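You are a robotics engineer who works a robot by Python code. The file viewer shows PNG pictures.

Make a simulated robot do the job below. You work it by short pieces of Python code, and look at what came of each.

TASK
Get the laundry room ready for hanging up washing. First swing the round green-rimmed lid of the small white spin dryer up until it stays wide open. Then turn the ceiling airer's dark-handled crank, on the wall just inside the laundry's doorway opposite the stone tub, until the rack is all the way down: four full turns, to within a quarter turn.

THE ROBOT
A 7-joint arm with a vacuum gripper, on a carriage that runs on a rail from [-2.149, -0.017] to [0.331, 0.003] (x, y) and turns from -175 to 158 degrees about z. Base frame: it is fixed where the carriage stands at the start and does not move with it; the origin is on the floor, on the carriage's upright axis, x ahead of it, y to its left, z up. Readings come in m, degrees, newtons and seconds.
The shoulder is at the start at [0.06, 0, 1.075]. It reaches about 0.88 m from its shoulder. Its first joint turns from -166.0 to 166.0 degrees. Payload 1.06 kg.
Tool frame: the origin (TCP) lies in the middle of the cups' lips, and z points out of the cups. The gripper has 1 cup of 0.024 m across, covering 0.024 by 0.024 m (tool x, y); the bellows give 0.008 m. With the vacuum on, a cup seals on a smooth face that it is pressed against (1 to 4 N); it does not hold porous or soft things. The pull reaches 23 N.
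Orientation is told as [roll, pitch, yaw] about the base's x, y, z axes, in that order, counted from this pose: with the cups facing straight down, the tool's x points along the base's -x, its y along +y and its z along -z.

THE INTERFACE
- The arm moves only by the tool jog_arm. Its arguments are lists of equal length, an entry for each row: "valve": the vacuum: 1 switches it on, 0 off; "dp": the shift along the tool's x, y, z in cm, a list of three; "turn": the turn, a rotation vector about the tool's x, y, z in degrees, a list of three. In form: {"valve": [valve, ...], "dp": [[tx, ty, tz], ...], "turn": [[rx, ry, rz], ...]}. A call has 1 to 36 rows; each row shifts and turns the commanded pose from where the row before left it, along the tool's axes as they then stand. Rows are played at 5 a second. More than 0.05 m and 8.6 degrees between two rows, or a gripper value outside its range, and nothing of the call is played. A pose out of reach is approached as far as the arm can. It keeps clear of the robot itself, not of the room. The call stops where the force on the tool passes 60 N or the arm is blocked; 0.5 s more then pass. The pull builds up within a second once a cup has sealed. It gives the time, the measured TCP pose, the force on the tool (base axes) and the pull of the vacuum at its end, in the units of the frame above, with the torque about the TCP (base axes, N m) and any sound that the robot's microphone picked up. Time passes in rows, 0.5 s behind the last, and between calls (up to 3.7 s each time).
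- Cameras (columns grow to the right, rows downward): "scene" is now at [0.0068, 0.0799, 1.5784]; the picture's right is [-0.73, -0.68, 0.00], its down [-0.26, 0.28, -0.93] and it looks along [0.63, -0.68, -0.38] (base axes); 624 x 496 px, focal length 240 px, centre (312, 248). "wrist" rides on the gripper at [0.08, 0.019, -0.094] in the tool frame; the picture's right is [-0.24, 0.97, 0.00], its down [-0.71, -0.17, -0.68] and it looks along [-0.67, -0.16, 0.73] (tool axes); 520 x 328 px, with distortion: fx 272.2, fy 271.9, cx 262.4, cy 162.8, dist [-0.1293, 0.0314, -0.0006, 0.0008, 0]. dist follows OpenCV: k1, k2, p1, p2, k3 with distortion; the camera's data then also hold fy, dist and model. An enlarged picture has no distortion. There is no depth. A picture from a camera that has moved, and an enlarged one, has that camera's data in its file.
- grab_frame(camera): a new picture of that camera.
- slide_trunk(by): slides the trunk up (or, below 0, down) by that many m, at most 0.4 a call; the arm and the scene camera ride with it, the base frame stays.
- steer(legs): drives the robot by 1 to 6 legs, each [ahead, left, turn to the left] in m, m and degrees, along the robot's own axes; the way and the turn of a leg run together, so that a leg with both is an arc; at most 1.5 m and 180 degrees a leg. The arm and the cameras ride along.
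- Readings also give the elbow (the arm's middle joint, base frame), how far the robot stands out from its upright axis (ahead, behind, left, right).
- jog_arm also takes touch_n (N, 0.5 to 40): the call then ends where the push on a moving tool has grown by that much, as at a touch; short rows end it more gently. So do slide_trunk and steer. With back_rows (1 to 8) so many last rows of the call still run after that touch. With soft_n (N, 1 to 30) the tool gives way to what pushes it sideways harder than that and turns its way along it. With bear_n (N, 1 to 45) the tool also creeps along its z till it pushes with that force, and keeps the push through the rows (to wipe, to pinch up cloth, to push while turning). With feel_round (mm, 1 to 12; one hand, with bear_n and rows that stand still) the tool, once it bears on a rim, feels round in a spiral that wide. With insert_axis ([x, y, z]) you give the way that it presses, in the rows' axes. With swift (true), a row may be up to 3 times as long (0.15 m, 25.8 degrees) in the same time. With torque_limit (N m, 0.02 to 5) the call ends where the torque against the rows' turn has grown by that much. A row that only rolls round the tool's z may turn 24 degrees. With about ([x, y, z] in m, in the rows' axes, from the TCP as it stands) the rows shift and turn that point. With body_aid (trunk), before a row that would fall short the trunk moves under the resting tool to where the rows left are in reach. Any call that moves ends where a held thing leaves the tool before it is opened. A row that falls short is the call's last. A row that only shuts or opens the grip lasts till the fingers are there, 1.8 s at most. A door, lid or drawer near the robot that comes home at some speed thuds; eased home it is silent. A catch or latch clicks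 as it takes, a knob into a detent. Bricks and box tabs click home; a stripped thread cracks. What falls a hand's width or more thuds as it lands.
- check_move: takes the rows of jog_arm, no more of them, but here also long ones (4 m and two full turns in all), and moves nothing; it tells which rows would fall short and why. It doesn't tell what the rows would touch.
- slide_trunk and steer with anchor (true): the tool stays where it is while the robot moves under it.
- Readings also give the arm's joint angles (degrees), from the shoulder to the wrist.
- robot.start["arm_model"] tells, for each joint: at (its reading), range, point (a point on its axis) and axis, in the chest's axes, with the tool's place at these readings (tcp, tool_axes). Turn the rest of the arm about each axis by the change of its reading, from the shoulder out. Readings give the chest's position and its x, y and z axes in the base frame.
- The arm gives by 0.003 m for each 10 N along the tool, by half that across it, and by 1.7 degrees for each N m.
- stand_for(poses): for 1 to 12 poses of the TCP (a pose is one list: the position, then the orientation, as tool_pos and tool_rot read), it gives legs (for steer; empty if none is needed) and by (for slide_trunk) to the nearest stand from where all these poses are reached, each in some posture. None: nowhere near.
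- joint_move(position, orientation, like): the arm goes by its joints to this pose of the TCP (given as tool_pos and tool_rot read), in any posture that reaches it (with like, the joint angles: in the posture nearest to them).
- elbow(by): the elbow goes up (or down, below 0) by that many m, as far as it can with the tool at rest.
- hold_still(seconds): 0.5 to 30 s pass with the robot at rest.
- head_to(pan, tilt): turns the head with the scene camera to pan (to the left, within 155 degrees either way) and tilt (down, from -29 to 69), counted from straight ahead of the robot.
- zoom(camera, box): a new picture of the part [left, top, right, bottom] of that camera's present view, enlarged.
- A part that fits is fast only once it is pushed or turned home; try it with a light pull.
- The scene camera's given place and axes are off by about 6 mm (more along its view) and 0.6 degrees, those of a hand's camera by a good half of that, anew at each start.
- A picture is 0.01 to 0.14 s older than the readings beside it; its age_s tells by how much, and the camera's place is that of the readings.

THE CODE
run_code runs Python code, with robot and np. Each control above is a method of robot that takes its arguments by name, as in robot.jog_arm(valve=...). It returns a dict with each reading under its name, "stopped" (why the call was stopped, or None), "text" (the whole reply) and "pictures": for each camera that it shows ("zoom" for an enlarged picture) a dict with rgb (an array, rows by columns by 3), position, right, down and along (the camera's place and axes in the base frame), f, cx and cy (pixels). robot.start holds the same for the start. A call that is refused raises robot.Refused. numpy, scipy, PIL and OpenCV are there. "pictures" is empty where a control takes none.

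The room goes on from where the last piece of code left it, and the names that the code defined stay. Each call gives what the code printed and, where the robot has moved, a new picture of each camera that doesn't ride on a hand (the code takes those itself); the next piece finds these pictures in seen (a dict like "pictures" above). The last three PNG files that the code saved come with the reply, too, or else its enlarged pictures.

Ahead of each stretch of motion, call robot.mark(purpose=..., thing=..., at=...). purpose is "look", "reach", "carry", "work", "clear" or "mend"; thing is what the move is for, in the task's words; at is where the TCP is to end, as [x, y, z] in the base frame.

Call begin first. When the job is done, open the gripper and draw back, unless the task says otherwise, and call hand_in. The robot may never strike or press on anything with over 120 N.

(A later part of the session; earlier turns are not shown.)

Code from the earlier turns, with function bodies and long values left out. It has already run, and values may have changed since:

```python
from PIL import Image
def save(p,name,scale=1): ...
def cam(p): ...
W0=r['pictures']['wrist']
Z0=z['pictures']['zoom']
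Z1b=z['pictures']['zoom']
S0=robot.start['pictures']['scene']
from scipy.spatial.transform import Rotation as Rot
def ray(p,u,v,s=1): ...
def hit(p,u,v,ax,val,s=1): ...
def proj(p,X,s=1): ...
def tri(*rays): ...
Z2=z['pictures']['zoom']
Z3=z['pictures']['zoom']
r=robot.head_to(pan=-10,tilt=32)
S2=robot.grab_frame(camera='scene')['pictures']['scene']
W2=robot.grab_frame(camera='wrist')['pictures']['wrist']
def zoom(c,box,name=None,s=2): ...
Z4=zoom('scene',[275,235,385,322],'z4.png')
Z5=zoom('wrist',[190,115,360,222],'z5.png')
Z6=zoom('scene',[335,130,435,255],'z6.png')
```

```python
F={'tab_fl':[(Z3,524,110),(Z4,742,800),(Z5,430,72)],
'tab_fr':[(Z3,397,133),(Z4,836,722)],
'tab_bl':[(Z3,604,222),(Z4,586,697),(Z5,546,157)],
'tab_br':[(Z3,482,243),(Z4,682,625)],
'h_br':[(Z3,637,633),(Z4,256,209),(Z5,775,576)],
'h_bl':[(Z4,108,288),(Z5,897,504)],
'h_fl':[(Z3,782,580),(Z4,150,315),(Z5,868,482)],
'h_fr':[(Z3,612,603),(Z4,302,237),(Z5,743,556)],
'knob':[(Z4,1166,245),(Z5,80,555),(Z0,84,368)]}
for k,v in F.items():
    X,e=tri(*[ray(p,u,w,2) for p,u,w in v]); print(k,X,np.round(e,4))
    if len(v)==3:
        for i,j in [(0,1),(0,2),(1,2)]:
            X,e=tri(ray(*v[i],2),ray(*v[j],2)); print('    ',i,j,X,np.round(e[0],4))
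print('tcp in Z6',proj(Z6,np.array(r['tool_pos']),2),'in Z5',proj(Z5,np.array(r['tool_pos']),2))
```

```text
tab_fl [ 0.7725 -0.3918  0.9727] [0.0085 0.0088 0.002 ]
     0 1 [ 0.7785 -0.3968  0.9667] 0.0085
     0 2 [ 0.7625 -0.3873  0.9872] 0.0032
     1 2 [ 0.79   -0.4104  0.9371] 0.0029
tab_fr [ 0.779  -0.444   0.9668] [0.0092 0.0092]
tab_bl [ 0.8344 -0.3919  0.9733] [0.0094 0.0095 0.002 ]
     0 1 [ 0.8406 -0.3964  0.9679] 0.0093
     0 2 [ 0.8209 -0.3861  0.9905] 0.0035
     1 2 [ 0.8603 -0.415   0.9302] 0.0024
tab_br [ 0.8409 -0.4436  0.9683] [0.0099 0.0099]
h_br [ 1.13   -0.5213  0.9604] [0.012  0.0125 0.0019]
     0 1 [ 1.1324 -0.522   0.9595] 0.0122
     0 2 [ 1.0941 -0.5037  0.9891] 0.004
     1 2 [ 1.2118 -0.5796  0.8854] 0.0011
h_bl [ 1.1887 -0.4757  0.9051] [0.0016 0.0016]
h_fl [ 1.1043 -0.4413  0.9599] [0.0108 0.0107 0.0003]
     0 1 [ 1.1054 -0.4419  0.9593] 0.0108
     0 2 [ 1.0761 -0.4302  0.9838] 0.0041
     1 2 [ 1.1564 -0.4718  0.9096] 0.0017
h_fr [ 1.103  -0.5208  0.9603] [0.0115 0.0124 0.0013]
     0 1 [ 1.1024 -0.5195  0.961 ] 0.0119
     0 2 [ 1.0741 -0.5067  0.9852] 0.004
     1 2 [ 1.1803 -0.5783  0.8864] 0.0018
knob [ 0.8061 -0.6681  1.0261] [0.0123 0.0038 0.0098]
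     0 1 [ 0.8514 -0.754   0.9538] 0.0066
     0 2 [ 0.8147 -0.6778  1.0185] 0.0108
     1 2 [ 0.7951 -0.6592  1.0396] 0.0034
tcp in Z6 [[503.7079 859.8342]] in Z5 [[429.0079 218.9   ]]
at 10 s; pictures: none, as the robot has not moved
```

```python
for uv in [(155,107),(262,66),(387,21),(57,145),(573,123),(708,88),(849,55)]: print('W0',uv,hit(W0,*uv,2,0,2.5))
for uv in [(858,830),(812,918),(889,760),(997,865)]: print('S2',uv,hit(S2,*uv,2,0,2))
for uv in [(165,101),(263,163),(310,83),(141,178),(44,179),(63,37)]: print('W2',uv,hit(W2,*uv,2,0,2))
for uv in [(88,552),(279,491),(413,448),(512,417),(589,392),(222,352),(383,327),(499,310),(326,594),(439,542),(525,503),(170,662)]: print('S2w',uv,hit(S2,*uv,0,1.22,2))
for uv in [(745,417),(873,343),(790,545),(951,475),(643,472),(662,595)]: print('W2w',uv,hit(W2,*uv,0,1.22,2))
for uv in [(807,643),(988,762),(1150,738),(1088,602),(821,783)]: print('W0w',uv,hit(W0,*uv,0,1.22,2.5))
# extra zooms for calibration (robot stands still)
CZ=[]
for box in [[0,160,150,280],[100,150,250,270],[210,140,340,245],[100,250,260,350],[370,330,500,440],[340,400,480,496]]:
    CZ.append(('scene',zoom('scene',box)))
for box in [[0,0,130,82],[70,0,200,82],[20,70,170,170],[340,130,520,245],[330,215,520,328]]:
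    CZ.append(('wrist',zoom('wrist',box)))
```

```text
W0 (155, 107) [ 0.4239 -1.1956  0.    ]
W0 (262, 66) [ 0.4222 -0.8967  0.    ]
W0 (387, 21) [ 0.42   -0.5894  0.    ]
W0 (57, 145) [ 0.4242 -1.5037  0.    ]
W0 (573, 123) [ 0.7242 -0.2867  0.    ]
W0 (708, 88) [0.7197 0.0148 0.    ]
W0 (849, 55) [0.7156 0.3143 0.    ]
S2 (858, 830) [ 0.4229 -0.8571  0.    ]
S2 (812, 918) [ 0.4219 -0.5742  0.    ]
S2 (889, 760) [ 0.4367 -1.1321  0.    ]
S2 (997, 865) [ 0.1174 -1.0422  0.    ]
W2 (165, 101) [ 0.107  -1.1833  0.    ]
W2 (263, 163) [ 0.4204 -1.1805  0.    ]
W2 (310, 83) [ 0.419  -0.8695  0.    ]
W2 (141, 178) [ 0.1246 -1.4868  0.    ]
W2 (44, 179) [-0.1454 -1.709   0.    ]
W2 (63, 37) [-0.186  -1.1878  0.    ]
S2w (88, 552) [1.22   0.2338 1.1906]
S2w (279, 491) [1.22   0.0284 1.1895]
S2w (413, 448) [ 1.22   -0.1759  1.1888]
S2w (512, 417) [ 1.22   -0.3783  1.1866]
S2w (589, 392) [ 1.22   -0.5821  1.1864]
S2w (222, 352) [1.22   0.0235 1.3932]
S2w (383, 327) [ 1.22   -0.1778  1.3917]
S2w (499, 310) [ 1.22   -0.3806  1.3886]
S2w (326, 594) [1.22   0.0271 0.9822]
S2w (439, 542) [ 1.22   -0.179   0.9822]
S2w (525, 503) [ 1.22   -0.3824  0.9808]
S2w (170, 662) [1.22   0.2346 0.9883]
W2w (745, 417) [ 1.22   -0.3847  0.9893]
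W2w (873, 343) [ 1.22   -0.1747  0.9868]
W2w (790, 545) [ 1.22   -0.3821  1.1966]
W2w (951, 475) [ 1.22   -0.1763  1.1942]
W2w (643, 472) [ 1.22   -0.5876  0.9894]
W2w (662, 595) [ 1.22   -0.5899  1.1983]
W0w (807, 643) [1.22   0.0175 0.995 ]
W0w (988, 762) [1.22   0.2265 1.1989]
W0w (1150, 738) [1.22   0.4361 1.1984]
W0w (1088, 602) [1.22  0.437 0.996]
W0w (821, 783) [1.22   0.0076 1.2003]
at 10 s; pictures: 029_zoom.png, 030_zoom.png, 031_zoom.png
```

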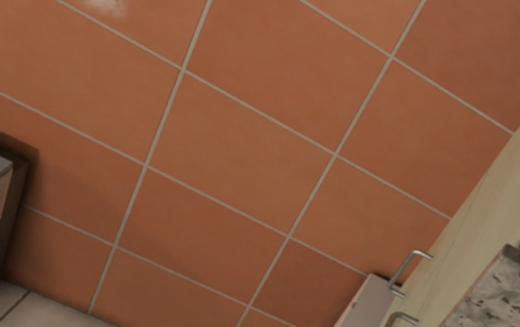

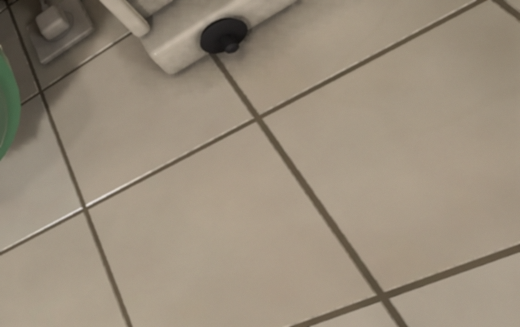

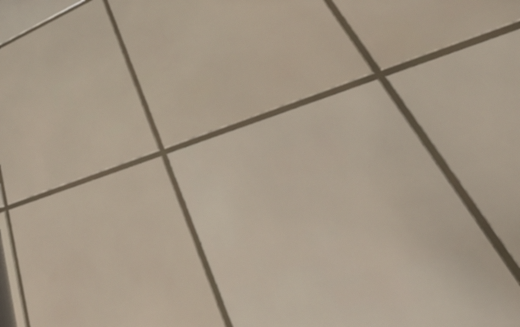

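```python
from scipy.optimize import least_squares
from scipy.ndimage import map_coordinates, gaussian_filter
def corr(p,m,st=None):
    R=np.stack([p['right'],p['down'],p['along']],1).astype(float)
    U,_,Vt=np.linalg.svd(R); R=U@Vt
    pos=np.array(p['position'])+R@m[3:6]
    R=R@Rot.from_rotvec(m[:3]).as_matrix()
    if st is not None:
        R=Rot.from_rotvec(st[:3]).as_matrix()@R; pos=pos+st[3:]
    q=dict(p); q.update(position=pos,right=R[:,0],down=R[:,1],along=R[:,2]); return q
views=[('wrist',W0,0),('wrist',Z2,0),('scene',S0,1),('scene',Z1b,2),('scene',S2,3),('wrist',W2,4)]+[(c,p,3 if c=='scene' else 4) for c,p in CZ]
NS=5
# params: scene6, wrist6, room: yaw,x0,y0,pf,xw,yw,zw,pw ; stations
P=np.zeros(12+8+6*NS); P[12:20]=[0.008,0.42,0.005,0.3,1.21,0.02,0.995,0.2]
def getcam(P,c,p,s): return corr(p,P[:6] if c=='scene' else P[6:12],None if s is None else P[20+6*s:26+6*s])
def room2base(P,X):
    return X@Rot.from_euler('z',P[12]).as_matrix().T
def linepts(P,kind,i,t):
    yaw,x0,y0,pf,xw,yw,zw,pw=P[12:20]; o=np.ones_like(t)
    if kind==0: X=np.stack([(x0+i*pf)*o,t,0*o],1)
    if kind==1: X=np.stack([t,(y0+i*pf)*o,0*o],1)
    if kind==2: X=np.stack([xw*o,(yw+i*pw)*o,t],1)
    if kind==3: X=np.stack([xw*o,t,(zw+i*pw)*o],1)
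    return room2base(P,X)
def detect(P,rad_deg):
    obs=[]
    for vi,(c,p,s) in enumerate(views):
        q=getcam(P,c,p,s); img=gaussian_filter(p['rgb'].astype(float),(0.7,0.7,0)); H,Wd=img.shape[:2]
        rad=max(3,p['f']*np.radians(rad_deg))
        for kind,I,T in [(0,range(-6,3),np.arange(-1.8,1.2,0.03)),(1,range(-6,5),np.arange(-1.2,1.1,0.03)),(2,range(-4,4),np.arange(0.9,1.37,0.02)),(3,range(0,2),np.arange(-0.8,0.6,0.02))]:
            for i in I:
                X=linepts(P,kind,i,T); X2=linepts(P,kind,i,T+0.005)
                d=X-q['position']; dep=d@q['along']; ok=dep/np.linalg.norm(d,axis=1)>0.55
                if not ok.any(): continue
                uv=proj(q,X[ok]); uv2=proj(q,X2[ok])
                for a,b,t,de in zip(uv,uv2,T[ok],dep[ok]):
                    w=max(2.5,p['f']*0.008/de)
                    m=rad+w+1
                    if not(m<a[0]<Wd-m and m<a[1]<H-m): continue
                    tt=(b-a)/np.linalg.norm(b-a); n=np.array([-tt[1],tt[0]])
                    ss=np.arange(-rad-w,rad+w+.01,0.25)
                    prof=0
                    for k in (-2,-1,0,1,2):
                        pts=a+ss[:,None]*n+k*tt-0.5
                        prof=prof+np.stack([map_coordinates(img[:,:,ch],[pts[:,1],pts[:,0]],order=1) for ch in range(3)],1)/5
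                    g=prof[:,1]+prof[:,2]; k=int(w/0.25)
                    sg=1 if kind<2 else -1
                    resp=np.minimum(sg*(g[k:-k]-g[:-2*k]),sg*(g[k:-k]-g[2*k:]))
                    j=int(np.argmax(resp))
                    if resp[j]<22 or j==0 or j==len(resp)-1: continue
                    l,rr=prof[j],prof[j+2*k]
                    if np.abs(l-rr).max()>22: continue
                    if kind<2 and not(l[0]>1.35*l[1] and l[1]<1.65*l[2]): continue
                    if kind>=2 and not(l[0]<1.15*l[1] and l[1]>100): continue
                    seg=sg*(g[j:j+2*k+1]-np.linspace(g[j],g[j+2*k],2*k+1)); seg=np.clip(seg-0.4*seg.max(),0,None)
                    s0=(seg*ss[j:j+2*k+1]).sum()/seg.sum()
                    obs.append((vi,kind,i,t,*(a+s0*n),*n))
    return np.array(obs)
stmap={id(Z3):('wrist',0),id(Z0):('wrist',0),id(Z4):('scene',3),id(Z5):('wrist',4)}
tcp2=np.array(r['tool_pos'])
def resid(P,obs):
    out=[]
    for vi,(c,p,s) in enumerate(views):
        q=getcam(P,c,p,s)
        for kind in range(4):
            o=obs[(obs[:,0]==vi)&(obs[:,1]==kind)]
            if len(o)==0: continue
            uv=proj(q,linepts(P,kind,o[:,2],o[:,3]))
            out.append(((uv-o[:,4:6])*o[:,6:8]).sum(1)/0.5)
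    n0=sum(len(o) for o in out)
    a=np.concatenate(out); a=np.sign(a)*np.sqrt(2*np.log1p(a*a/2)*1.0); out=[a]
    for k,v in F.items():
        rs=[ray(getcam(P,stmap[id(p)][0],p,stmap[id(p)][1]),u,w,2) for p,u,w in v]
        X,e=tri(*rs)
        for o,d in rs: out.append(np.cross(X-o,d)/0.001)
    o,d=ray(getcam(P,'scene',Z6,3),492,856,2); out.append(np.cross(tcp2-o,d)/0.001)
    out+= [P[:3]/np.radians(0.6),P[3:6]/np.array([.006,.006,.01]),P[6:9]/np.radians(0.35),P[9:12]/np.array([.0035,.0035,.006])]
    st=P[20:].reshape(-1,6); out+=[(st[:,:3]/np.radians(0.05)).ravel(),(st[:,3:]/0.0005).ravel()]
    return np.concatenate(out)
for rd in [2.5,1.0,0.4]:
    obs=detect(P,rd); sol=least_squares(resid,P,args=(obs,),x_scale=0.01,max_nfev=40); P=sol.x
    print(rd,len(obs),np.sqrt(np.mean(sol.fun**2)),np.bincount(obs[:,0].astype(int)))
    print(np.degrees(P[:3]),P[3:6],np.degrees(P[6:9]),P[9:12],P[12:20])
print(np.degrees(P[20:].reshape(-1,6)[:,:3]),P[20:].reshape(-1,6)[:,3:])
FX={}
for k,v in F.items():
    X,e=tri(*[ray(getcam(P,stmap[id(p)][0],p,stmap[id(p)][1]),u,w,2) for p,u,w in v]); print(k,X,np.round(e,4)); FX[k]=X
print(proj(getcam(P,'wrist',Z5,4),tcp2,2))
```

```text
2.5 1477 0.45843706269939005 [159  51 167   4 327 196  19  45  71  47  58  36  61  55  93  49  39]
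[ 0.5415  0.2829 -0.2562] [-0.001   0.0042 -0.0039] [ 0.1414  0.4147 -0.0348] [ 0.0017 -0.0017  0.0096] [0.0071 0.4212 0.0199 0.2997 1.1966 0.02   1.0009 0.1996]
1.0 1578 0.38233614815369865 [171  65 169   3 324 201  24  48  78  49  74  43  72  63  95  51  48]
[ 0.5421  0.2725 -0.2588] [-0.0008  0.0041 -0.0038] [ 0.1418  0.4183 -0.0409] [ 0.0018 -0.0016  0.0097] [0.0072 0.4213 0.0199 0.2997 1.1966 0.0199 1.001  0.1996]
0.4 1628 0.35454903790600556 [172  70 169   4 324 204  25  51  81  52  78  44  79  68  99  54  54]
[ 0.5396  0.2783 -0.2559] [-0.0009  0.004  -0.0039] [ 0.143   0.4154 -0.0351] [ 0.0018 -0.0016  0.0096] [0.0071 0.4213 0.0201 0.2997 1.1968 0.02   1.0009 0.1996]
[[ 0.0722  0.0134  0.0274]
 [-0.0075  0.0027  0.0005]
 [-0.0161 -0.0043  0.0092]
 [-0.0155 -0.0013 -0.0064]
 [-0.0609  0.0279 -0.0211]] [[ 0.0001  0.0003 -0.0001]
 [ 0.      0.      0.    ]
 [ 0.     -0.0001 -0.    ]
 [-0.     -0.0001 -0.0001]
 [-0.0002 -0.0002  0.0001]]
tab_fl [ 0.7723 -0.3866  0.9733] [0.0008 0.0009 0.0005]
tab_fr [ 0.7712 -0.4312  0.9753] [0.0005 0.0005]
tab_bl [ 0.8334 -0.3864  0.974 ] [0.0001 0.0002 0.0001]
tab_br [ 0.8336 -0.4325  0.9747] [0.0001 0.0001]
h_br [ 1.1242 -0.512   0.9629] [0.0006 0.001  0.0011]
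h_bl [ 1.1224 -0.4328  0.9636] [0.0004 0.0004]
h_fl [ 1.0991 -0.4335  0.962 ] [0.0006 0.0006 0.0009]
h_fr [ 1.0972 -0.5113  0.9631] [0.0003 0.0001 0.0003]
knob [ 0.8052 -0.6576  1.0276] [0.0018 0.0006 0.0012]
[[395.8253 238.0884]]
at 10 s; pictures: none, as the robot has not moved
```

```python
def CS(p): return corr(p,P[:6])
def CW(p): return corr(p,P[6:12])
Z4c=CS(Z4); Z3c=getcam(P,'wrist',Z3,0); Z5c=getcam(P,'wrist',Z5,4)
def fitcirc(obs,z0=0.955):
    def f(x): return [np.hypot(*(hit(p,u,v,2,x[2],2)[:2]-x[:2]))-x[3] for p,u,v in obs]
    s=least_squares(f,[0.95,-0.47,z0,0.16]); return s.x,np.round(s.fun,4)
print('rim top',fitcirc([(Z4c,530,785),(Z4c,300,742),(Z4c,110,620),(Z4c,43,480),(Z4c,890,672),(Z4c,988,490),(Z4c,640,776),(Z3c,330,140),(Z3c,150,205),(Z3c,700,180),(Z3c,880,290),(Z3c,75,315),(Z5c,600,83),(Z5c,800,128),(Z5c,920,230),(Z5c,958,320)]))
print('rim bottom',fitcirc([(Z4c,530,840),(Z4c,300,795),(Z4c,110,670),(Z4c,890,720),(Z3c,400,77),(Z3c,220,113),(Z3c,700,120),(Z3c,880,228),(Z5c,600,48),(Z5c,800,98),(Z5c,880,155)],0.93))
print('lid lower edge',fitcirc([(Z4c,530,731),(Z4c,300,692),(Z4c,130,570),(Z4c,83,450),(Z4c,890,612),(Z4c,947,470),(Z3c,330,178),(Z3c,150,255),(Z3c,700,220),(Z3c,880,345),(Z5c,600,125),(Z5c,800,172),(Z5c,930,320)]))
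for k,v in {'lever root':[(Z4c,808,155),(Z3c,103,571)]}.items(): print(k,tri(*[ray(p,u,w,2) for p,u,w in v]))
print('tab lower corner',hit(Z4c,740,820,0,0.772,2),hit(Z3c,525,93,0,0.772,2),hit(Z5c,430,59,0,0.772,2))
S2c=CS(S2)
print('window frame bottom',hit(S2c,360,313,0,1.18,2),'handle',hit(S2c,525,270,0,1.17,2),hit(S2c,578,222,0,1.08,2))
print('board corner',tri(ray(S2c,637,742,2),ray(CW(W2),578,70,2)))
print('bottle cap',tri(ray(S2c,686,771,2),ray(CW(W2),503,66,2)))
zoom('scene',[318,282,358,314],'z.png')
zoom('scene',[278,246,318,278],'zb.png')
AM=robot.start['arm_model']
q0=np.array(AM['at']); PT=np.array(AM['point']); AX=np.array(AM['axis']); AX/=np.linalg.norm(AX,axis=1)[:,None]; RNG=np.array(AM['range'])
def rv(a,t):
    K=np.array([[0,-a[2],a[1]],[a[2],0,-a[0]],[-a[1],a[0],0]]); return np.eye(3)+np.sin(t)*K+(1-np.cos(t))*K@K
def fk(q,ch):
    R=rv([0,0,1],np.radians(ch[3])); t=np.array(ch[:3],float); pts=[];axs=[]
    for i in range(7):
        pts.append(R@PT[i]+t); axs.append(R@AX[i])
        Ri=rv(AX[i],np.radians(q[i]-q0[i])); t=t+R@(PT[i]-Ri@PT[i]); R=R@Ri
    return R@np.array(AM['tcp'])+t, R@np.array(AM['tool_axes']).T, np.array(pts), np.array(axs)
R0=np.diag([-1.,1,-1])
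def rpy2R(e): return Rot.from_euler('xyz',e,degrees=True).as_matrix()@R0
def R2rpy(R): return Rot.from_matrix(R@R0.T).as_euler('xyz',degrees=True)
def chest(r):
    a=r['chest axes'][0]; return [*r['chest position'],np.degrees(np.arctan2(a[1],a[0]))]
p_,R_,pts,_=fk(r['joint angles'],chest(r)); print(p_,R2rpy(R_),pts[3],r['tool_pos'],r['elbow'])
```

```text
rim top (array([ 0.9434, -0.4719,  0.9647,  0.1645]), array([ 0.0023,  0.0005, -0.0003,  0.0023, -0.0007,  0.0005,  0.0015, -0.0009, -0.0021,  0.0013, -0.0022,  0.0007,  0.0014, -0.0021, -0.0031,
        0.001 ]))
rim bottom (array([ 0.9437, -0.474 ,  0.9373,  0.1632]), array([ 0.0011, -0.0003,  0.0012, -0.0015, -0.0006,  0.001 ,  0.0005, -0.0019,  0.0016, -0.001 , -0.    ]))
lid lower edge (array([ 0.9471, -0.4748,  0.9679,  0.1521]), array([-0.0004,  0.0005, -0.0012,  0.0007,  0.0011, -0.0002, -0.0002, -0.001 ,  0.0016, -0.0012,  0.0007, -0.0019,  0.0015]))
lever root (array([ 0.9529, -0.6453,  1.0074]), [0.0003376464973894775, 0.0003376464973895387])
tab lower corner [ 0.772  -0.3872  0.9649] [ 0.772  -0.3874  0.9655] [ 0.772  -0.3857  0.9667]
window frame bottom [ 1.18   -0.1378  1.4254] handle [ 1.17   -0.4103  1.4604] [ 1.08   -0.4544  1.5321]
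board corner (array([ 0.7105, -0.2202,  0.8587]), [0.0004296778455342439, 0.0004296778455339802])
bottle cap (array([ 0.6719, -0.3074,  0.717 ]), [0.000560925845992637, 0.0005609258459927008])
[ 0.5837 -0.178   1.3885] [  0.0322  -0.0502 -34.8774] [ 0.3337 -0.0144  1.4047] [0.5833, -0.1769, 1.3891] [0.3323, -0.0119, 1.4063]
at 10 s; pictures: z.png, zb.png
```

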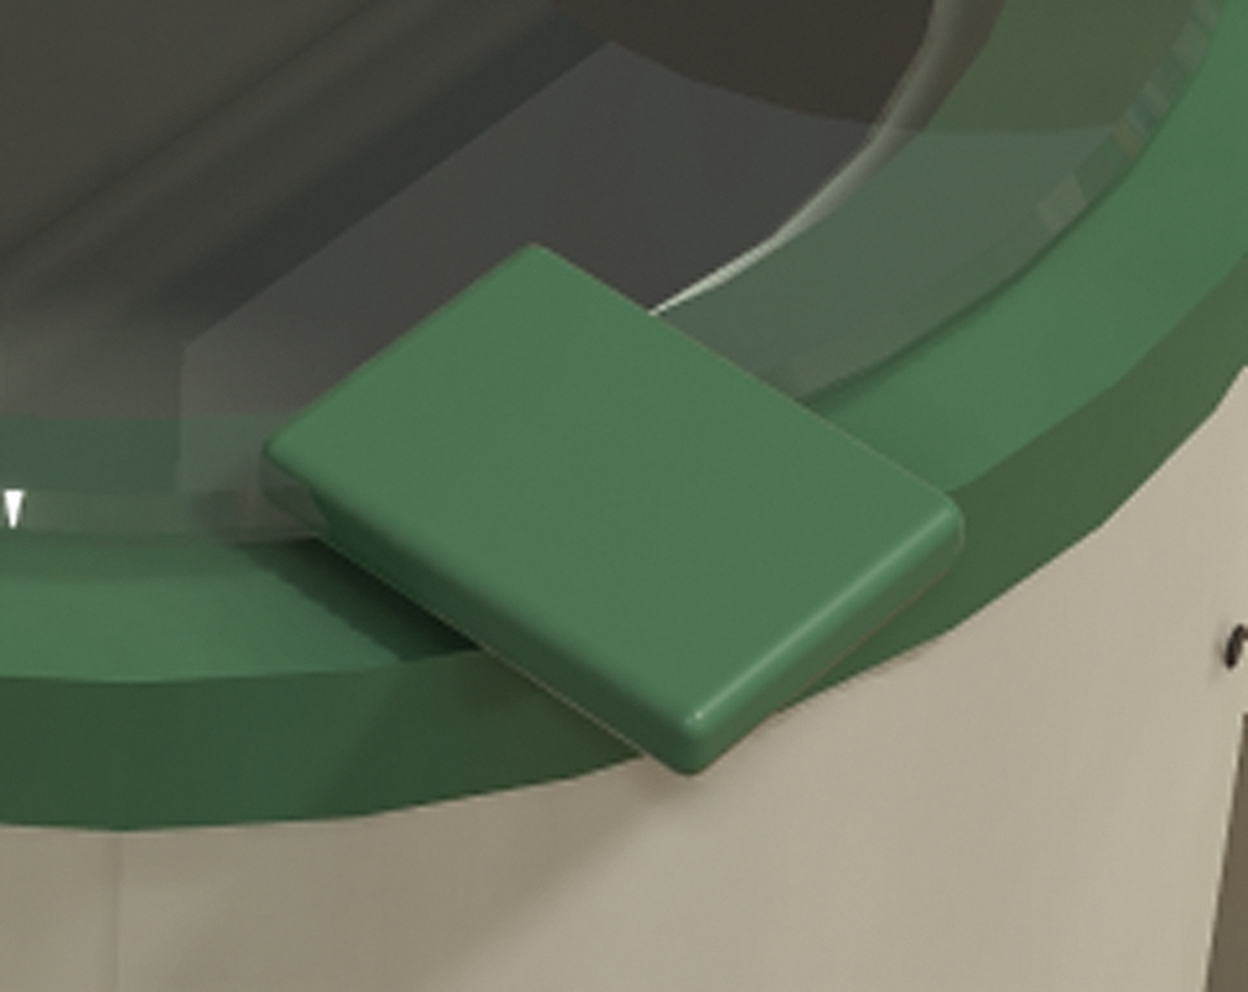

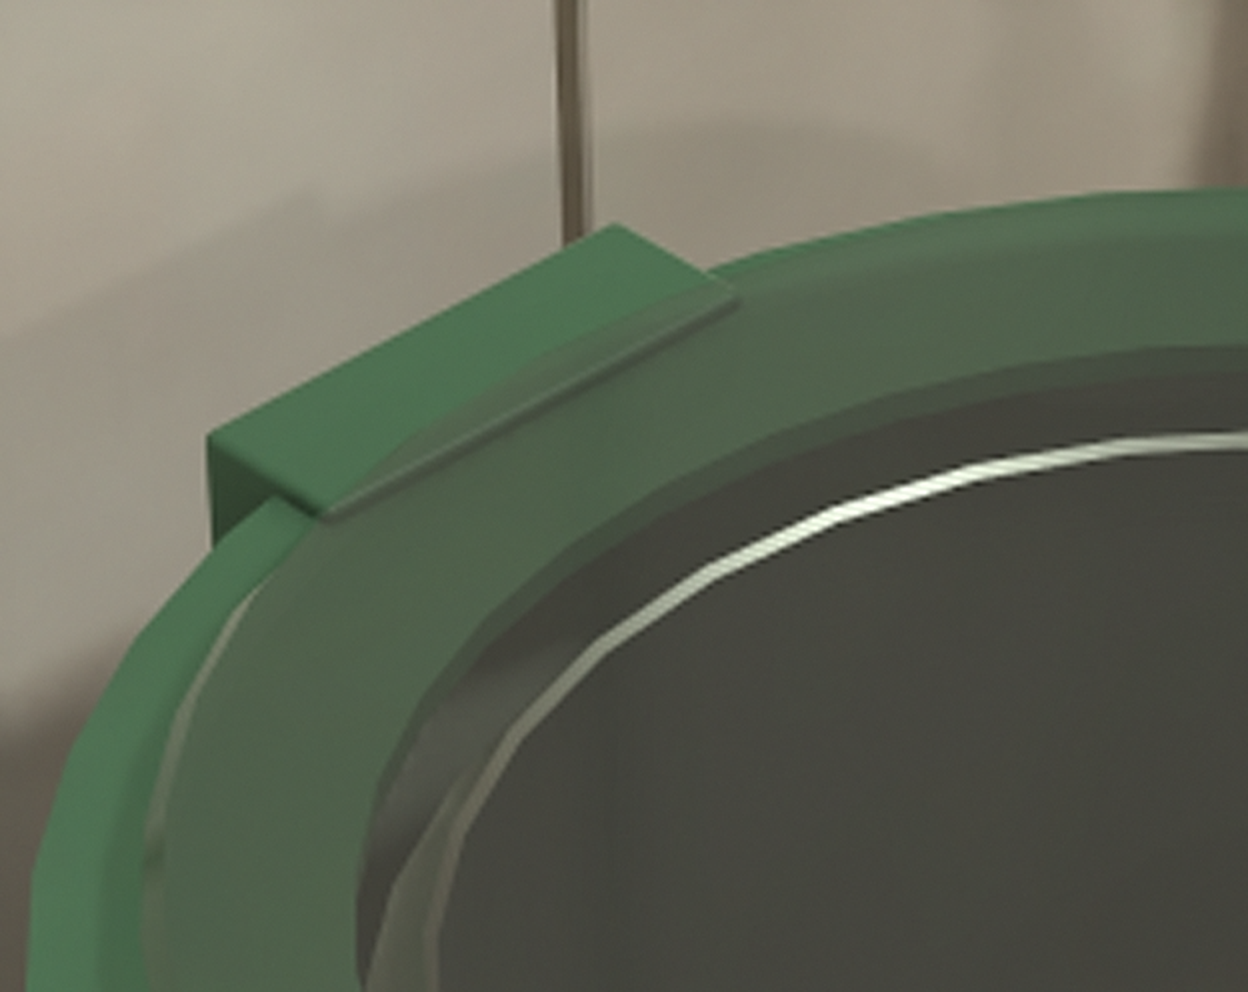

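```python
def ik(p,R,q,ch,qref=None,n=60):
    q=np.array(q,float)
    for it in range(n):
        pp,RR,pts,axs=fk(q,ch)
        e=np.r_[p-pp,0.3*Rot.from_matrix(R@RR.T).as_rotvec()]
        J=np.vstack([np.cross(axs,pp-pts).T,0.3*axs.T])
        Ji=J.T@np.linalg.inv(J@J.T+1e-5*np.eye(6)); dq=Ji@e
        if qref is not None and it<n-10: dq+=0.3*(np.eye(7)-Ji@J)@np.radians(np.array(qref)-q)
        elif np.linalg.norm(e)<1e-5: break
        dq*=min(1,0.2/(np.abs(dq).max()+1e-12))
        q=np.clip(q+np.degrees(dq),RNG[:,0],RNG[:,1])
    return q,np.linalg.norm(e)
def toolR(yaw,up,roll=0):
    return Rot.from_euler('z',yaw,degrees=True).as_matrix()@Rot.from_euler('y',-90-up,degrees=True).as_matrix()@R0@Rot.from_euler('z',roll,degrees=True).as_matrix()
def rows(start,poses,valve=0):
    p,R=start; dp=[];tu=[]
    for p2,R2 in poses:
        dp.append((R.T@(p2-p)*100).tolist()); tu.append(Rot.from_matrix(R.T@R2).as_rotvec(degrees=True).tolist()); p,R=p2,R2
    return dict(valve=[valve]*len(dp) if np.isscalar(valve) else list(valve),dp=dp,turn=tu)
def pose(r): return np.array(r['tool_pos']),rpy2R(r['tool_rot'])
ch=chest(r); qc=np.array(r['joint angles'])
Rh=toolR(-38,-3); ph=np.array([0.790,-0.402,0.946]); ppre=ph-0.05*Rh[:,2]
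qpre,e=ik(ppre,Rh,[5,45,0,110,0,-70,0],ch,qref=[5,45,0,110,0,-70,0]); print(ppre,R2rpy(Rh),qpre,e)
for s in np.linspace(0,1,11):
    p_,R_,pts,_=fk(qc+(qpre-qc)*s,ch); print(round(s,1),p_,R_[:,2],'cam',p_+R_@[0.1,0.02,-0.085],'wrist',pts[5])
HX,HZ=1.11,0.965
def lidpose(th):
    rr=np.interp(th,[0,15,50,60,70,80,90,100,106],[0.320,0.316,0.314,0.302,0.282,0.263,0.250,0.242,0.24])
    y=np.interp(th,[0,20,75,100],[-0.402,-0.408,-0.408,-0.392])
    yaw=np.interp(th,[0,25,50,75,100],[-38,-38,-34,-29,-25]); up=np.interp(th,[0,20,75,100],[-3,0,0,8])
    R=toolR(yaw,up); t=np.radians(th)
    n=np.array([np.sin(t),0,np.cos(t)])
    c=np.array([HX-rr*np.cos(t),y,HZ+rr*np.sin(t)])
    u=n-R[:,2]*(n@R[:,2]); u/=np.linalg.norm(u); p=c-0.012*u; p[1]=y
    return p,R
q=qpre
for th in range(0,106,8):
    p,R=lidpose(th); q,e=ik(p,R,q,ch); print(th,p,np.round(q,0),round(e,4))
```

```text
[ 0.7507 -0.3713  0.9486] [ -0. -87. -38.] [  7.5538  40.5118  -1.9928 134.5361  -6.0226 -82.1983   1.8011] 6.474074304252766e-06
0.0 [ 0.5837 -0.178   1.3885] [ 0.001 -0.    -1.   ] cam [ 0.5131 -0.1044  1.4734] wrist [ 0.5835 -0.178   1.5865]
0.1 [ 0.6563 -0.2323  1.3331] [ 0.1169 -0.0994 -0.9882] cam [ 0.5781 -0.1497  1.4015] wrist [ 0.6332 -0.2126  1.5287]
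0.2 [ 0.7162 -0.2826  1.2747] [ 0.2277 -0.1988 -0.9532] cam [ 0.6322 -0.193   1.3251] wrist [ 0.6711 -0.2432  1.4634]
0.3 [ 0.7629 -0.3267  1.2156] [ 0.333  -0.2931 -0.8962] cam [ 0.6747 -0.2325  1.2469] wrist [ 0.6969 -0.2686  1.393 ]
0.4 [ 0.7963 -0.3626  1.158 ] [ 0.4321 -0.378  -0.8188] cam [ 0.7056 -0.2662  1.1695] wrist [ 0.7107 -0.2877  1.3201]
0.5 [ 0.8167 -0.3889  1.1039] [ 0.5239 -0.4504 -0.723 ] cam [ 0.7255 -0.2928  1.0955] wrist [ 0.7129 -0.2997  1.247 ]
0.6 [ 0.8247 -0.405   1.0554] [ 0.6064 -0.5088 -0.611 ] cam [ 0.7351 -0.3111  1.0274] wrist [ 0.7046 -0.3042  1.1764]
0.7 [ 0.821  -0.4106  1.0143] [ 0.6773 -0.553  -0.4853] cam [ 0.7353 -0.3207  0.9674] wrist [ 0.6869 -0.3011  1.1104]
0.8 [ 0.8067 -0.4061  0.9821] [ 0.7332 -0.584  -0.3484] cam [ 0.7274 -0.3216  0.9174] wrist [ 0.6616 -0.2904  1.0511]
0.9 [ 0.7829 -0.3925  0.96  ] [ 0.7708 -0.6038 -0.2031] cam [ 0.7125 -0.3143  0.879 ] wrist [ 0.6302 -0.273   1.0001]
1.0 [ 0.7507 -0.3713  0.9486] [ 0.7869 -0.6148 -0.0523] cam [ 0.692  -0.3     0.8532] wrist [ 0.5948 -0.2495  0.959 ]
0 [ 0.7895 -0.402   0.953 ] [  7.  42.  -2. 126.  -5. -75.   2.] 0.0
8 [ 0.7943 -0.4044  0.9973] [  7.  35.  -2. 127.  -5. -70.   3.] 0.0
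16 [ 0.8049 -0.4068  1.0403] [  6.  30.  -1. 126.  -5. -65.   3.] 0.0
24 [ 0.8198 -0.408   1.0817] [  5.  25.  -1. 124.  -4. -59.   2.] 0.0
32 [ 0.8403 -0.408   1.1207] [  5.  21.  -0. 120.  -4. -51.   2.] 0.0
40 [ 0.866  -0.408   1.1564] [  4.  20.   0. 115.  -4. -44.   2.] 0.0
48 [ 0.8962 -0.408   1.1883] [  2.  20.   1. 108.  -3. -38.   2.] 0.0
56 [ 0.9344 -0.408   1.21  ] [  1.  23.   2.  99.  -2. -32.   1.] 0.0
64 [ 0.9766 -0.408   1.221 ] [ -1.  28.   2.  90.  -1. -28.   0.] 0.0
72 [ 1.0191 -0.408   1.223 ] [ -3.  34.   3.  80.  -1. -24.  -1.] 0.0
80 [ 1.059  -0.4048  1.2203] [ -5.  41.   3.  70.   0. -22.  -2.] 0.0
88 [ 1.0957 -0.3997  1.2182] [ -6.  48.   3.  59.   1. -21.  -3.] 0.0
96 [ 1.1304 -0.3946  1.2141] [ -8.  56.   3.  46.   1. -19.  -3.] 0.0
104 [ 1.1634 -0.392   1.2064] [-10.  70.   1.  23.   4. -10.  -5.] 0.0
at 10 s; pictures: none, as the robot has not moved
```

```python
def slerp(Ra,Rb,s): return Ra@Rot.from_rotvec(Rot.from_matrix(Ra.T@Rb).as_rotvec()*s).as_matrix()
def ease(n): 
    s=np.arange(1,n+1)/n; return s*s*(3-2*s)
def bez(pts,s):
    pts=[np.array(p,float) for p in pts]
    while len(pts)>1: pts=[a+(b-a)*s for a,b in zip(pts[:-1],pts[1:])]
    return pts[0]
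ROLL=-15
Rh=toolR(-38,-3,ROLL); ph=np.array([0.790,-0.402,0.945]); ppre=ph-0.052*Rh[:,2]
st=pose(r)
path=[(bez([st[0],[0.73,-0.335,1.2],ppre],s),slerp(st[1],Rh,s)) for s in ease(18)]
q=qc
for p,R in path:
    q,e=ik(p,R,q,ch); print(p,np.round(q),round(e,4))
rw=rows(st,path)
print(robot.check_move(**rw))
```

```text
[ 0.5859 -0.1797  1.3857] [ -6. -14.  -4.  79.  -1. 114.   2.] 0.0
[ 0.5932 -0.1876  1.3761] [ -6. -14.  -4.  81.  -2. 110.   1.] 0.0
[ 0.6043 -0.1996  1.3607] [ -6. -15.  -5.  85.  -2. 104.   0.] 0.0
[ 0.6183 -0.2148  1.3404] [ -6. -16.  -5.  90.  -3.  95.  -1.] 0.0
[ 0.6341 -0.2322  1.3155] [ -6. -17.  -5.  96.  -4.  85.  -1.] 0.0
[ 0.6508 -0.2506  1.2868] [ -6. -18.  -6. 102.  -5.  73.  -2.] 0.0
[ 0.6675 -0.2693  1.2549] [ -6. -18.  -6. 110.  -6.  59.  -2.] 0.0
[ 0.6835 -0.2874  1.2204] [ -5. -18.  -7. 117.  -7.  44.  -3.] 0.0
[ 0.6981 -0.3042  1.1842] [ -5. -16.  -7. 124.  -9.  28.  -2.] 0.0
[ 0.711  -0.3194  1.1471] [ -2. -12.  -6. 131. -12.  11.  -0.] 0.0
[ 0.7218 -0.3326  1.1102] [ 16.  -6.  10. 136. -11.  -7.  -1.] 0.0
[ 0.7306 -0.3436  1.0743] [ 25.   2.  18. 139.  -3. -25. -12.] 0.0
[ 0.7373 -0.3524  1.0406] [ 25.  11.  18. 140.  -2. -42. -16.] 0.0
[ 0.7422 -0.3592  1.0104] [ 24.  21.  17. 140.  -3. -56. -19.] 0.0
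[ 0.7456 -0.3642  0.9847] [ 24.  29.  16. 139.  -6. -67. -21.] 0.0
[ 0.7476 -0.3675  0.965 ] [ 24.  36.  15. 137.  -8. -75. -22.] 0.0
[ 0.7487 -0.3694  0.9522] [ 24.  40.  14. 135.  -9. -80. -23.] 0.0
[ 0.7491 -0.37    0.9477] [ 23.  42.  14. 135.  -9. -81. -23.] 0.0
{'stopped': None, 'text': 'every row is in reach', 'every row is in reach': '', 'pictures': {}}
at 10 s; pictures: scene
```

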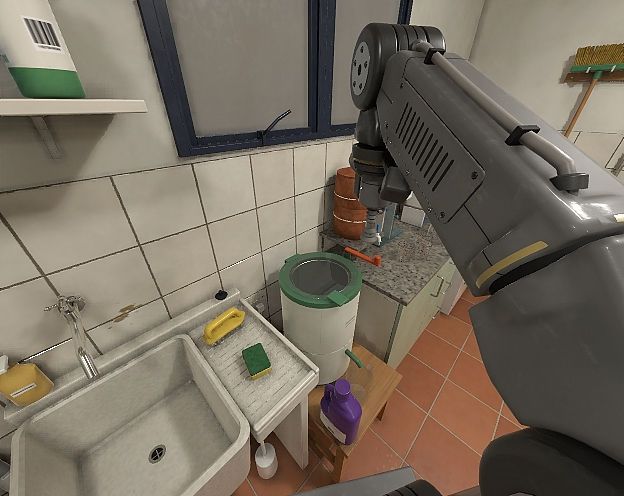

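```python
sh=fk(qc,ch)[2][1]
Rh=toolR(-41,-3,ROLL); ph=np.array([0.787,-0.402,0.945]); ppre=ph-0.050*Rh[:,2]
path=[]
for s in ease(18):
    p=bez([st[0],[0.73,-0.335,1.2],ppre],s); yaw=np.degrees(np.arctan2(p[1]-sh[1],p[0]-sh[0]))
    path.append((p,toolR(yaw+0.9*s,-90+87*s,ROLL*s)))
rw=rows(st,path); print(np.linalg.norm(rw['dp'],axis=1).max(),np.linalg.norm(rw['turn'],axis=1).max())
c=robot.check_move(**rw)['text']; print(c)
if c=='every row is in reach':
    robot.mark(purpose='reach',thing='lid of the spin dryer',at=ph.tolist())
    r=robot.jog_arm(**rw); print(r['text']); cmd=path[-1]; print(cmd[0],R2rpy(cmd[1]))
    W3=robot.grab_frame(camera='wrist')['pictures']['wrist']; save(W3,'w3.png',2)
    Z7=zoom('scene',[290,250,410,345],'z7.png')
```

```text
4.252286634540103 7.293972126701051
every row is in reach
time: 14.0
tool_pos: [0.7498, -0.3709, 0.9486]
tool_rot: [-78.5, -74.5, 37.8]
ft_force: [0.0, 0.3, 0.3]
wrist_torque: [0.0, 0.02, 0.04]
pull: 0.0
joint angles: [13.0, 40.7, 5.4, 134.7, -2.5, -82.1, -18.5]
elbow: [0.5383, -0.2108, 1.3024]
joints allow a turn about the tool's z of: [290.0, -260.0]
trunk travel left (down, up): [-0.482, 0.108]
robot x, y, heading: [0.3256, 0.0021, -34.8]
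stands out: [0.565, 2.26, 0.225, 1.649]
chest position: [0.3238, 0.0019, 1.0741]
chest axes: [[0.8208, -0.5712, 0.0], [0.5712, 0.8208, 0.0], [0.0, 0.0, 1.0]]
head pan, tilt: [-10.0, 32.1]
[ 0.7493 -0.3692  0.9476] [-78.5531 -74.7097  38.0187]
at 14 s; pictures: scene, w3.png, z7.png
```

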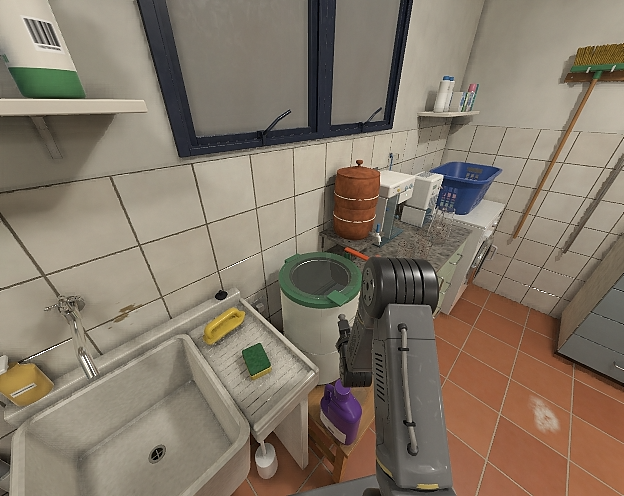

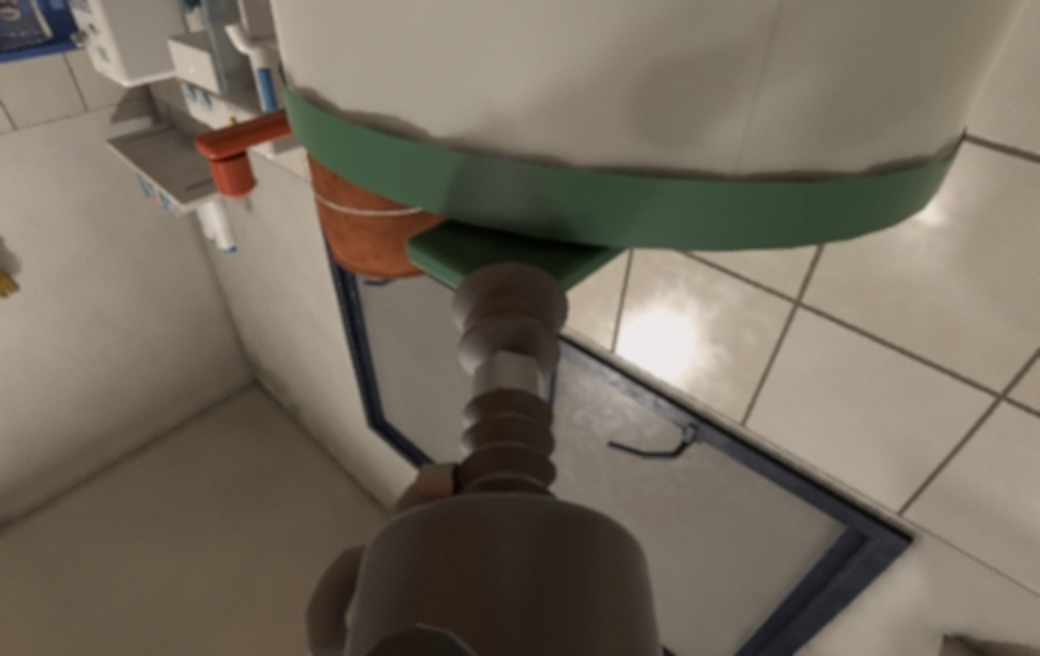

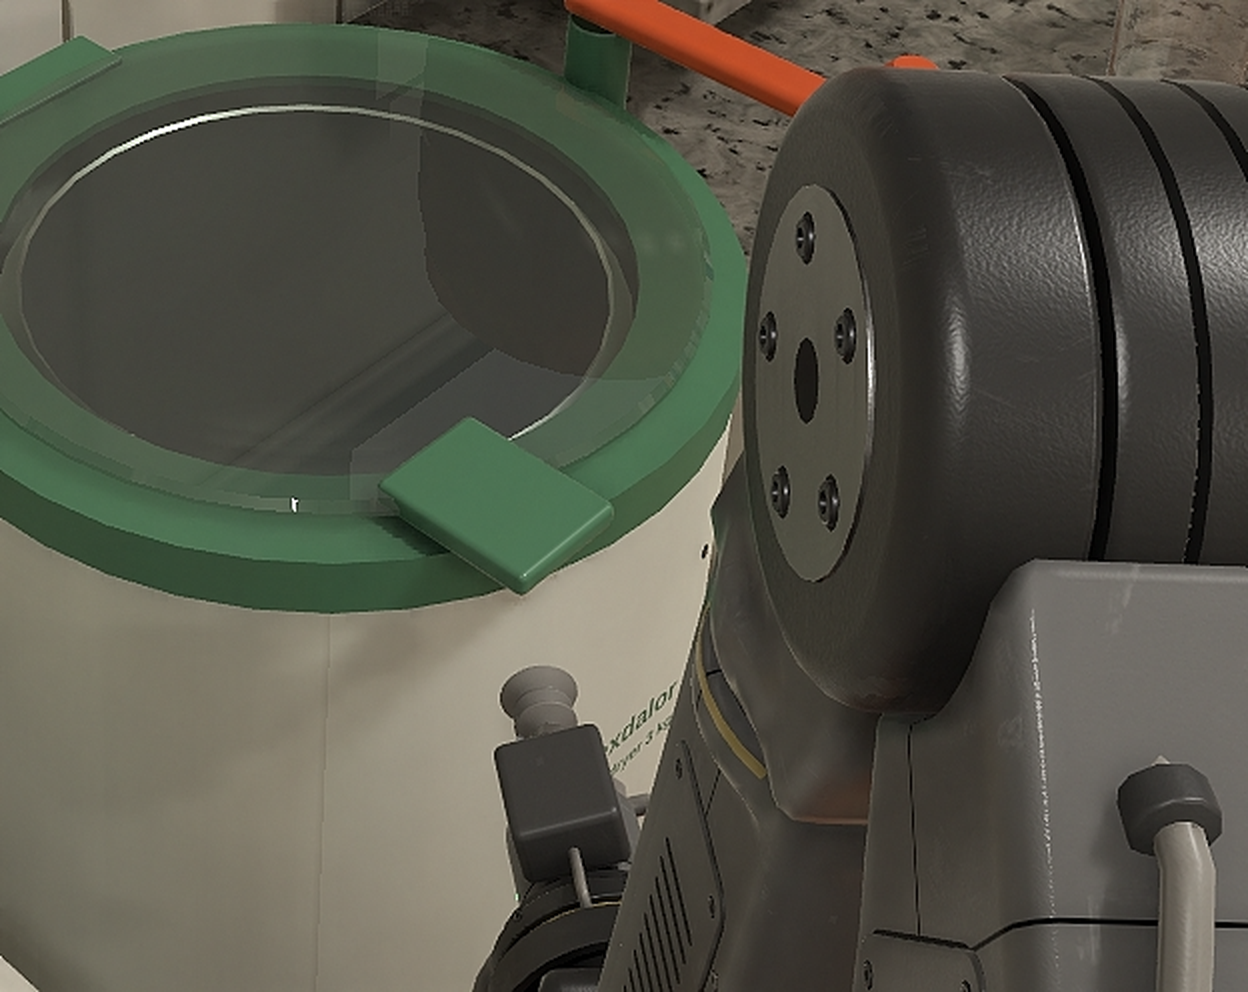

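```python
from PIL import ImageDraw
def overlay(p,curves,name,s=2):
    im=Image.fromarray(p['rgb']); im=im.resize((im.width*s,im.height*s),Image.LANCZOS); d=ImageDraw.Draw(im)
    for X,col in curves:
        X=np.atleast_2d(X); ok=((X-p['position'])@p['along'])>0.03
        uv=proj(p,X[ok],s)
        if len(uv)>1: d.line([tuple(u) for u in uv],fill=col,width=1)
        elif len(uv): d.ellipse([uv[0,0]-3,uv[0,1]-3,uv[0,0]+3,uv[0,1]+3],outline=col)
    im.save(name)
a=np.radians(np.arange(90,231,3))
def circ(z,R=0.165): return np.stack([0.946+R*np.cos(a),-0.473+R*np.sin(a),z+0*a],1)
tab=lambda z: np.array([[0.835,-0.385,z],[0.770,-0.385,z],[0.770,-0.433,z],[0.835,-0.433,z]])
cv=[(circ(0.961),'red'),(circ(0.937),'red'),(tab(0.965),'yellow'),(tab(0.975),'cyan'),(np.array(r['tool_pos']),'white')]
Z8=zoom('wrist',[180,70,340,170])
overlay(CW(Z8),cv,'o1.png'); overlay(CS(Z7),cv,'o2.png')
```

```text
at 14 s; pictures: o1.png, o2.png
```

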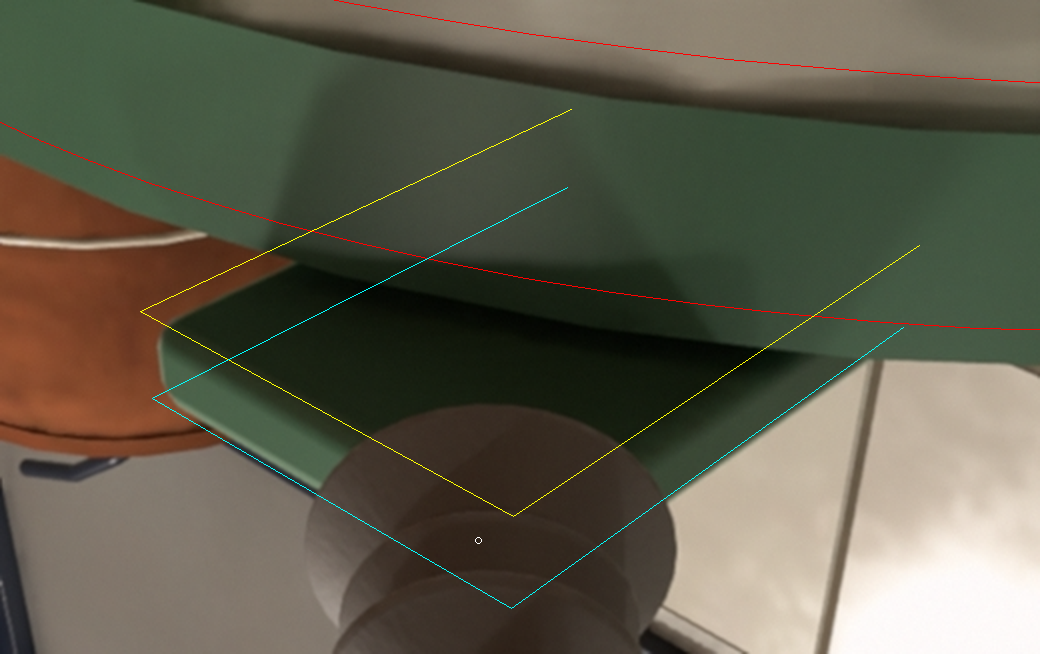

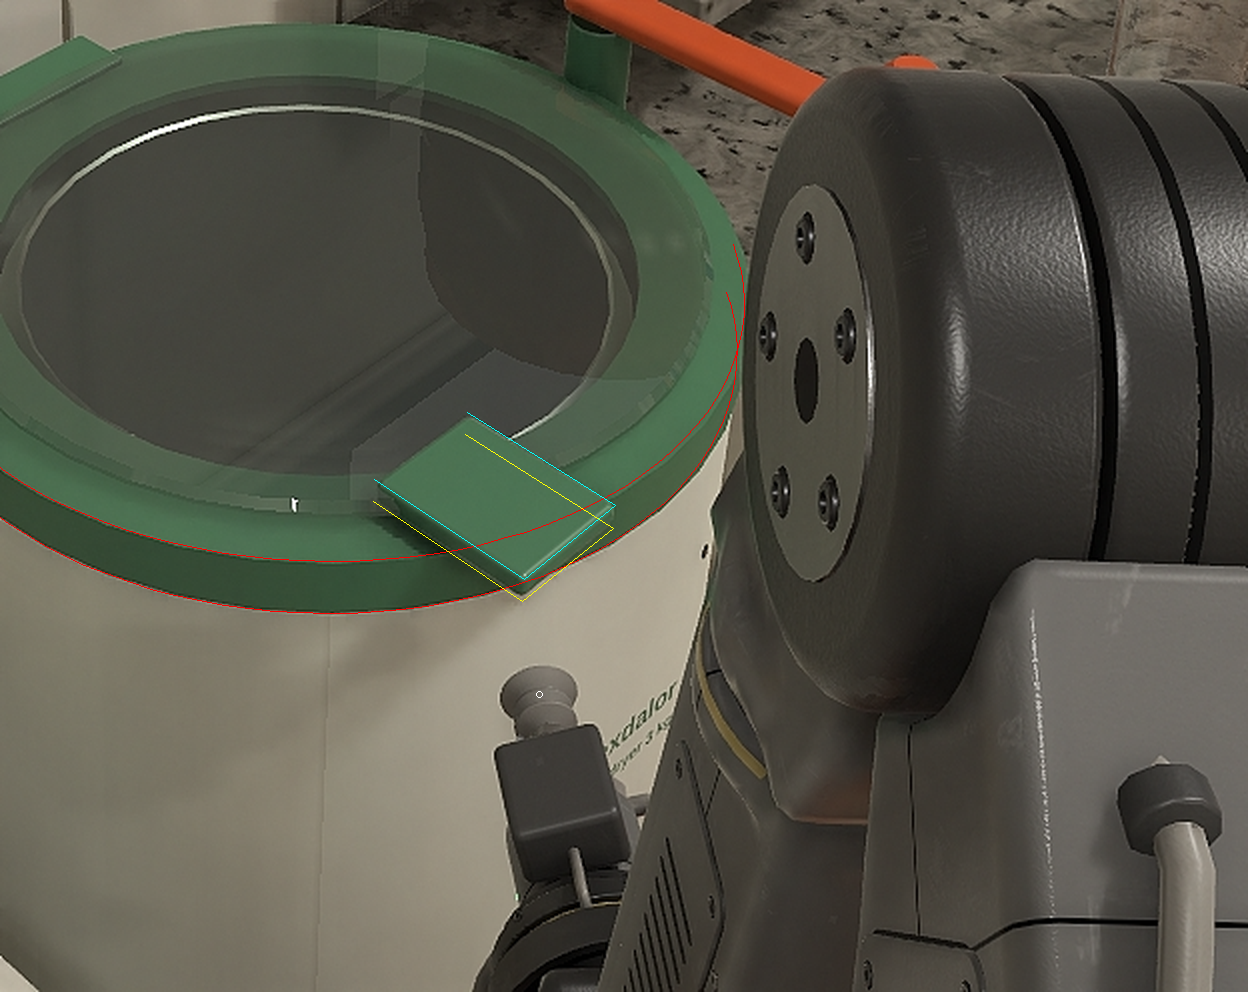

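```python
HX,HZ=1.109,0.967
def lidpose(th):
    rr=np.interp(th,[0,4,15,50,60,70,80,90,100,106],[0.323,0.322,0.315,0.312,0.300,0.282,0.263,0.250,0.242,0.24])
    y=np.interp(th,[0,4,20,75,100],[-0.401,-0.401,-0.408,-0.409,-0.394])
    yaw=np.interp(th,[0,25,50,75,100],[-41,-40,-35,-30,-25]); up=np.interp(th,[0,20,75,100],[-3,1,1,8])
    R=toolR(yaw,up,ROLL); t=np.radians(th)
    n=np.array([np.sin(t),0,np.cos(t)])
    c=np.array([HX-rr*np.cos(t),y,HZ+rr*np.sin(t)])
    u=n-R[:,2]*(n@R[:,2]); u/=np.linalg.norm(u); p=c-0.012*u; p[1]=y
    return p,R
st=pose(r); ph=np.array([0.785,-0.401,0.949])
path=[(st[0]+(ph-st[0])*s,slerp(st[1],Rh,s)) for s in (0.33,0.66,1)]+[lidpose(t) for t in (0,2,4)]
robot.mark(purpose='work',thing='lid of the spin dryer',at=lidpose(98)[0].tolist())
r=robot.jog_arm(**rows(st,path),touch_n=14); print(r['text']); cmd=path[-1]; print(cmd[0])
W4=robot.grab_frame(camera='wrist')['pictures']['wrist']; save(W4,'w4.png',2)
Z9=zoom('scene',[270,235,390,330],'z9.png')
```

```text
time: 17.4
tool_pos: [0.7886, -0.4013, 0.9777]
tool_rot: [-81.9, -75.1, 41.5]
ft_force: [-2.2, 1.2, -0.9]
wrist_torque: [-0.03, -0.03, -0.01]
pull: 0.1
joint angles: [12.7, 38.4, 5.6, 127.1, -2.4, -73.2, -17.6]
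elbow: [0.5391, -0.2019, 1.3131]
joints allow a turn about the tool's z of: [290.0, -260.0]
trunk travel left (down, up): [-0.482, 0.108]
robot x, y, heading: [0.3256, 0.0021, -34.8]
stands out: [0.612, 2.26, 0.225, 1.649]
chest position: [0.3237, 0.0019, 1.0741]
chest axes: [[0.8208, -0.5712, 0.0001], [0.5712, 0.8208, 0.0], [-0.0001, 0.0, 1.0]]
head pan, tilt: [-10.0, 32.1]
[ 0.7871 -0.401   0.9775]
at 17 s; pictures: scene, w4.png, z9.png
```

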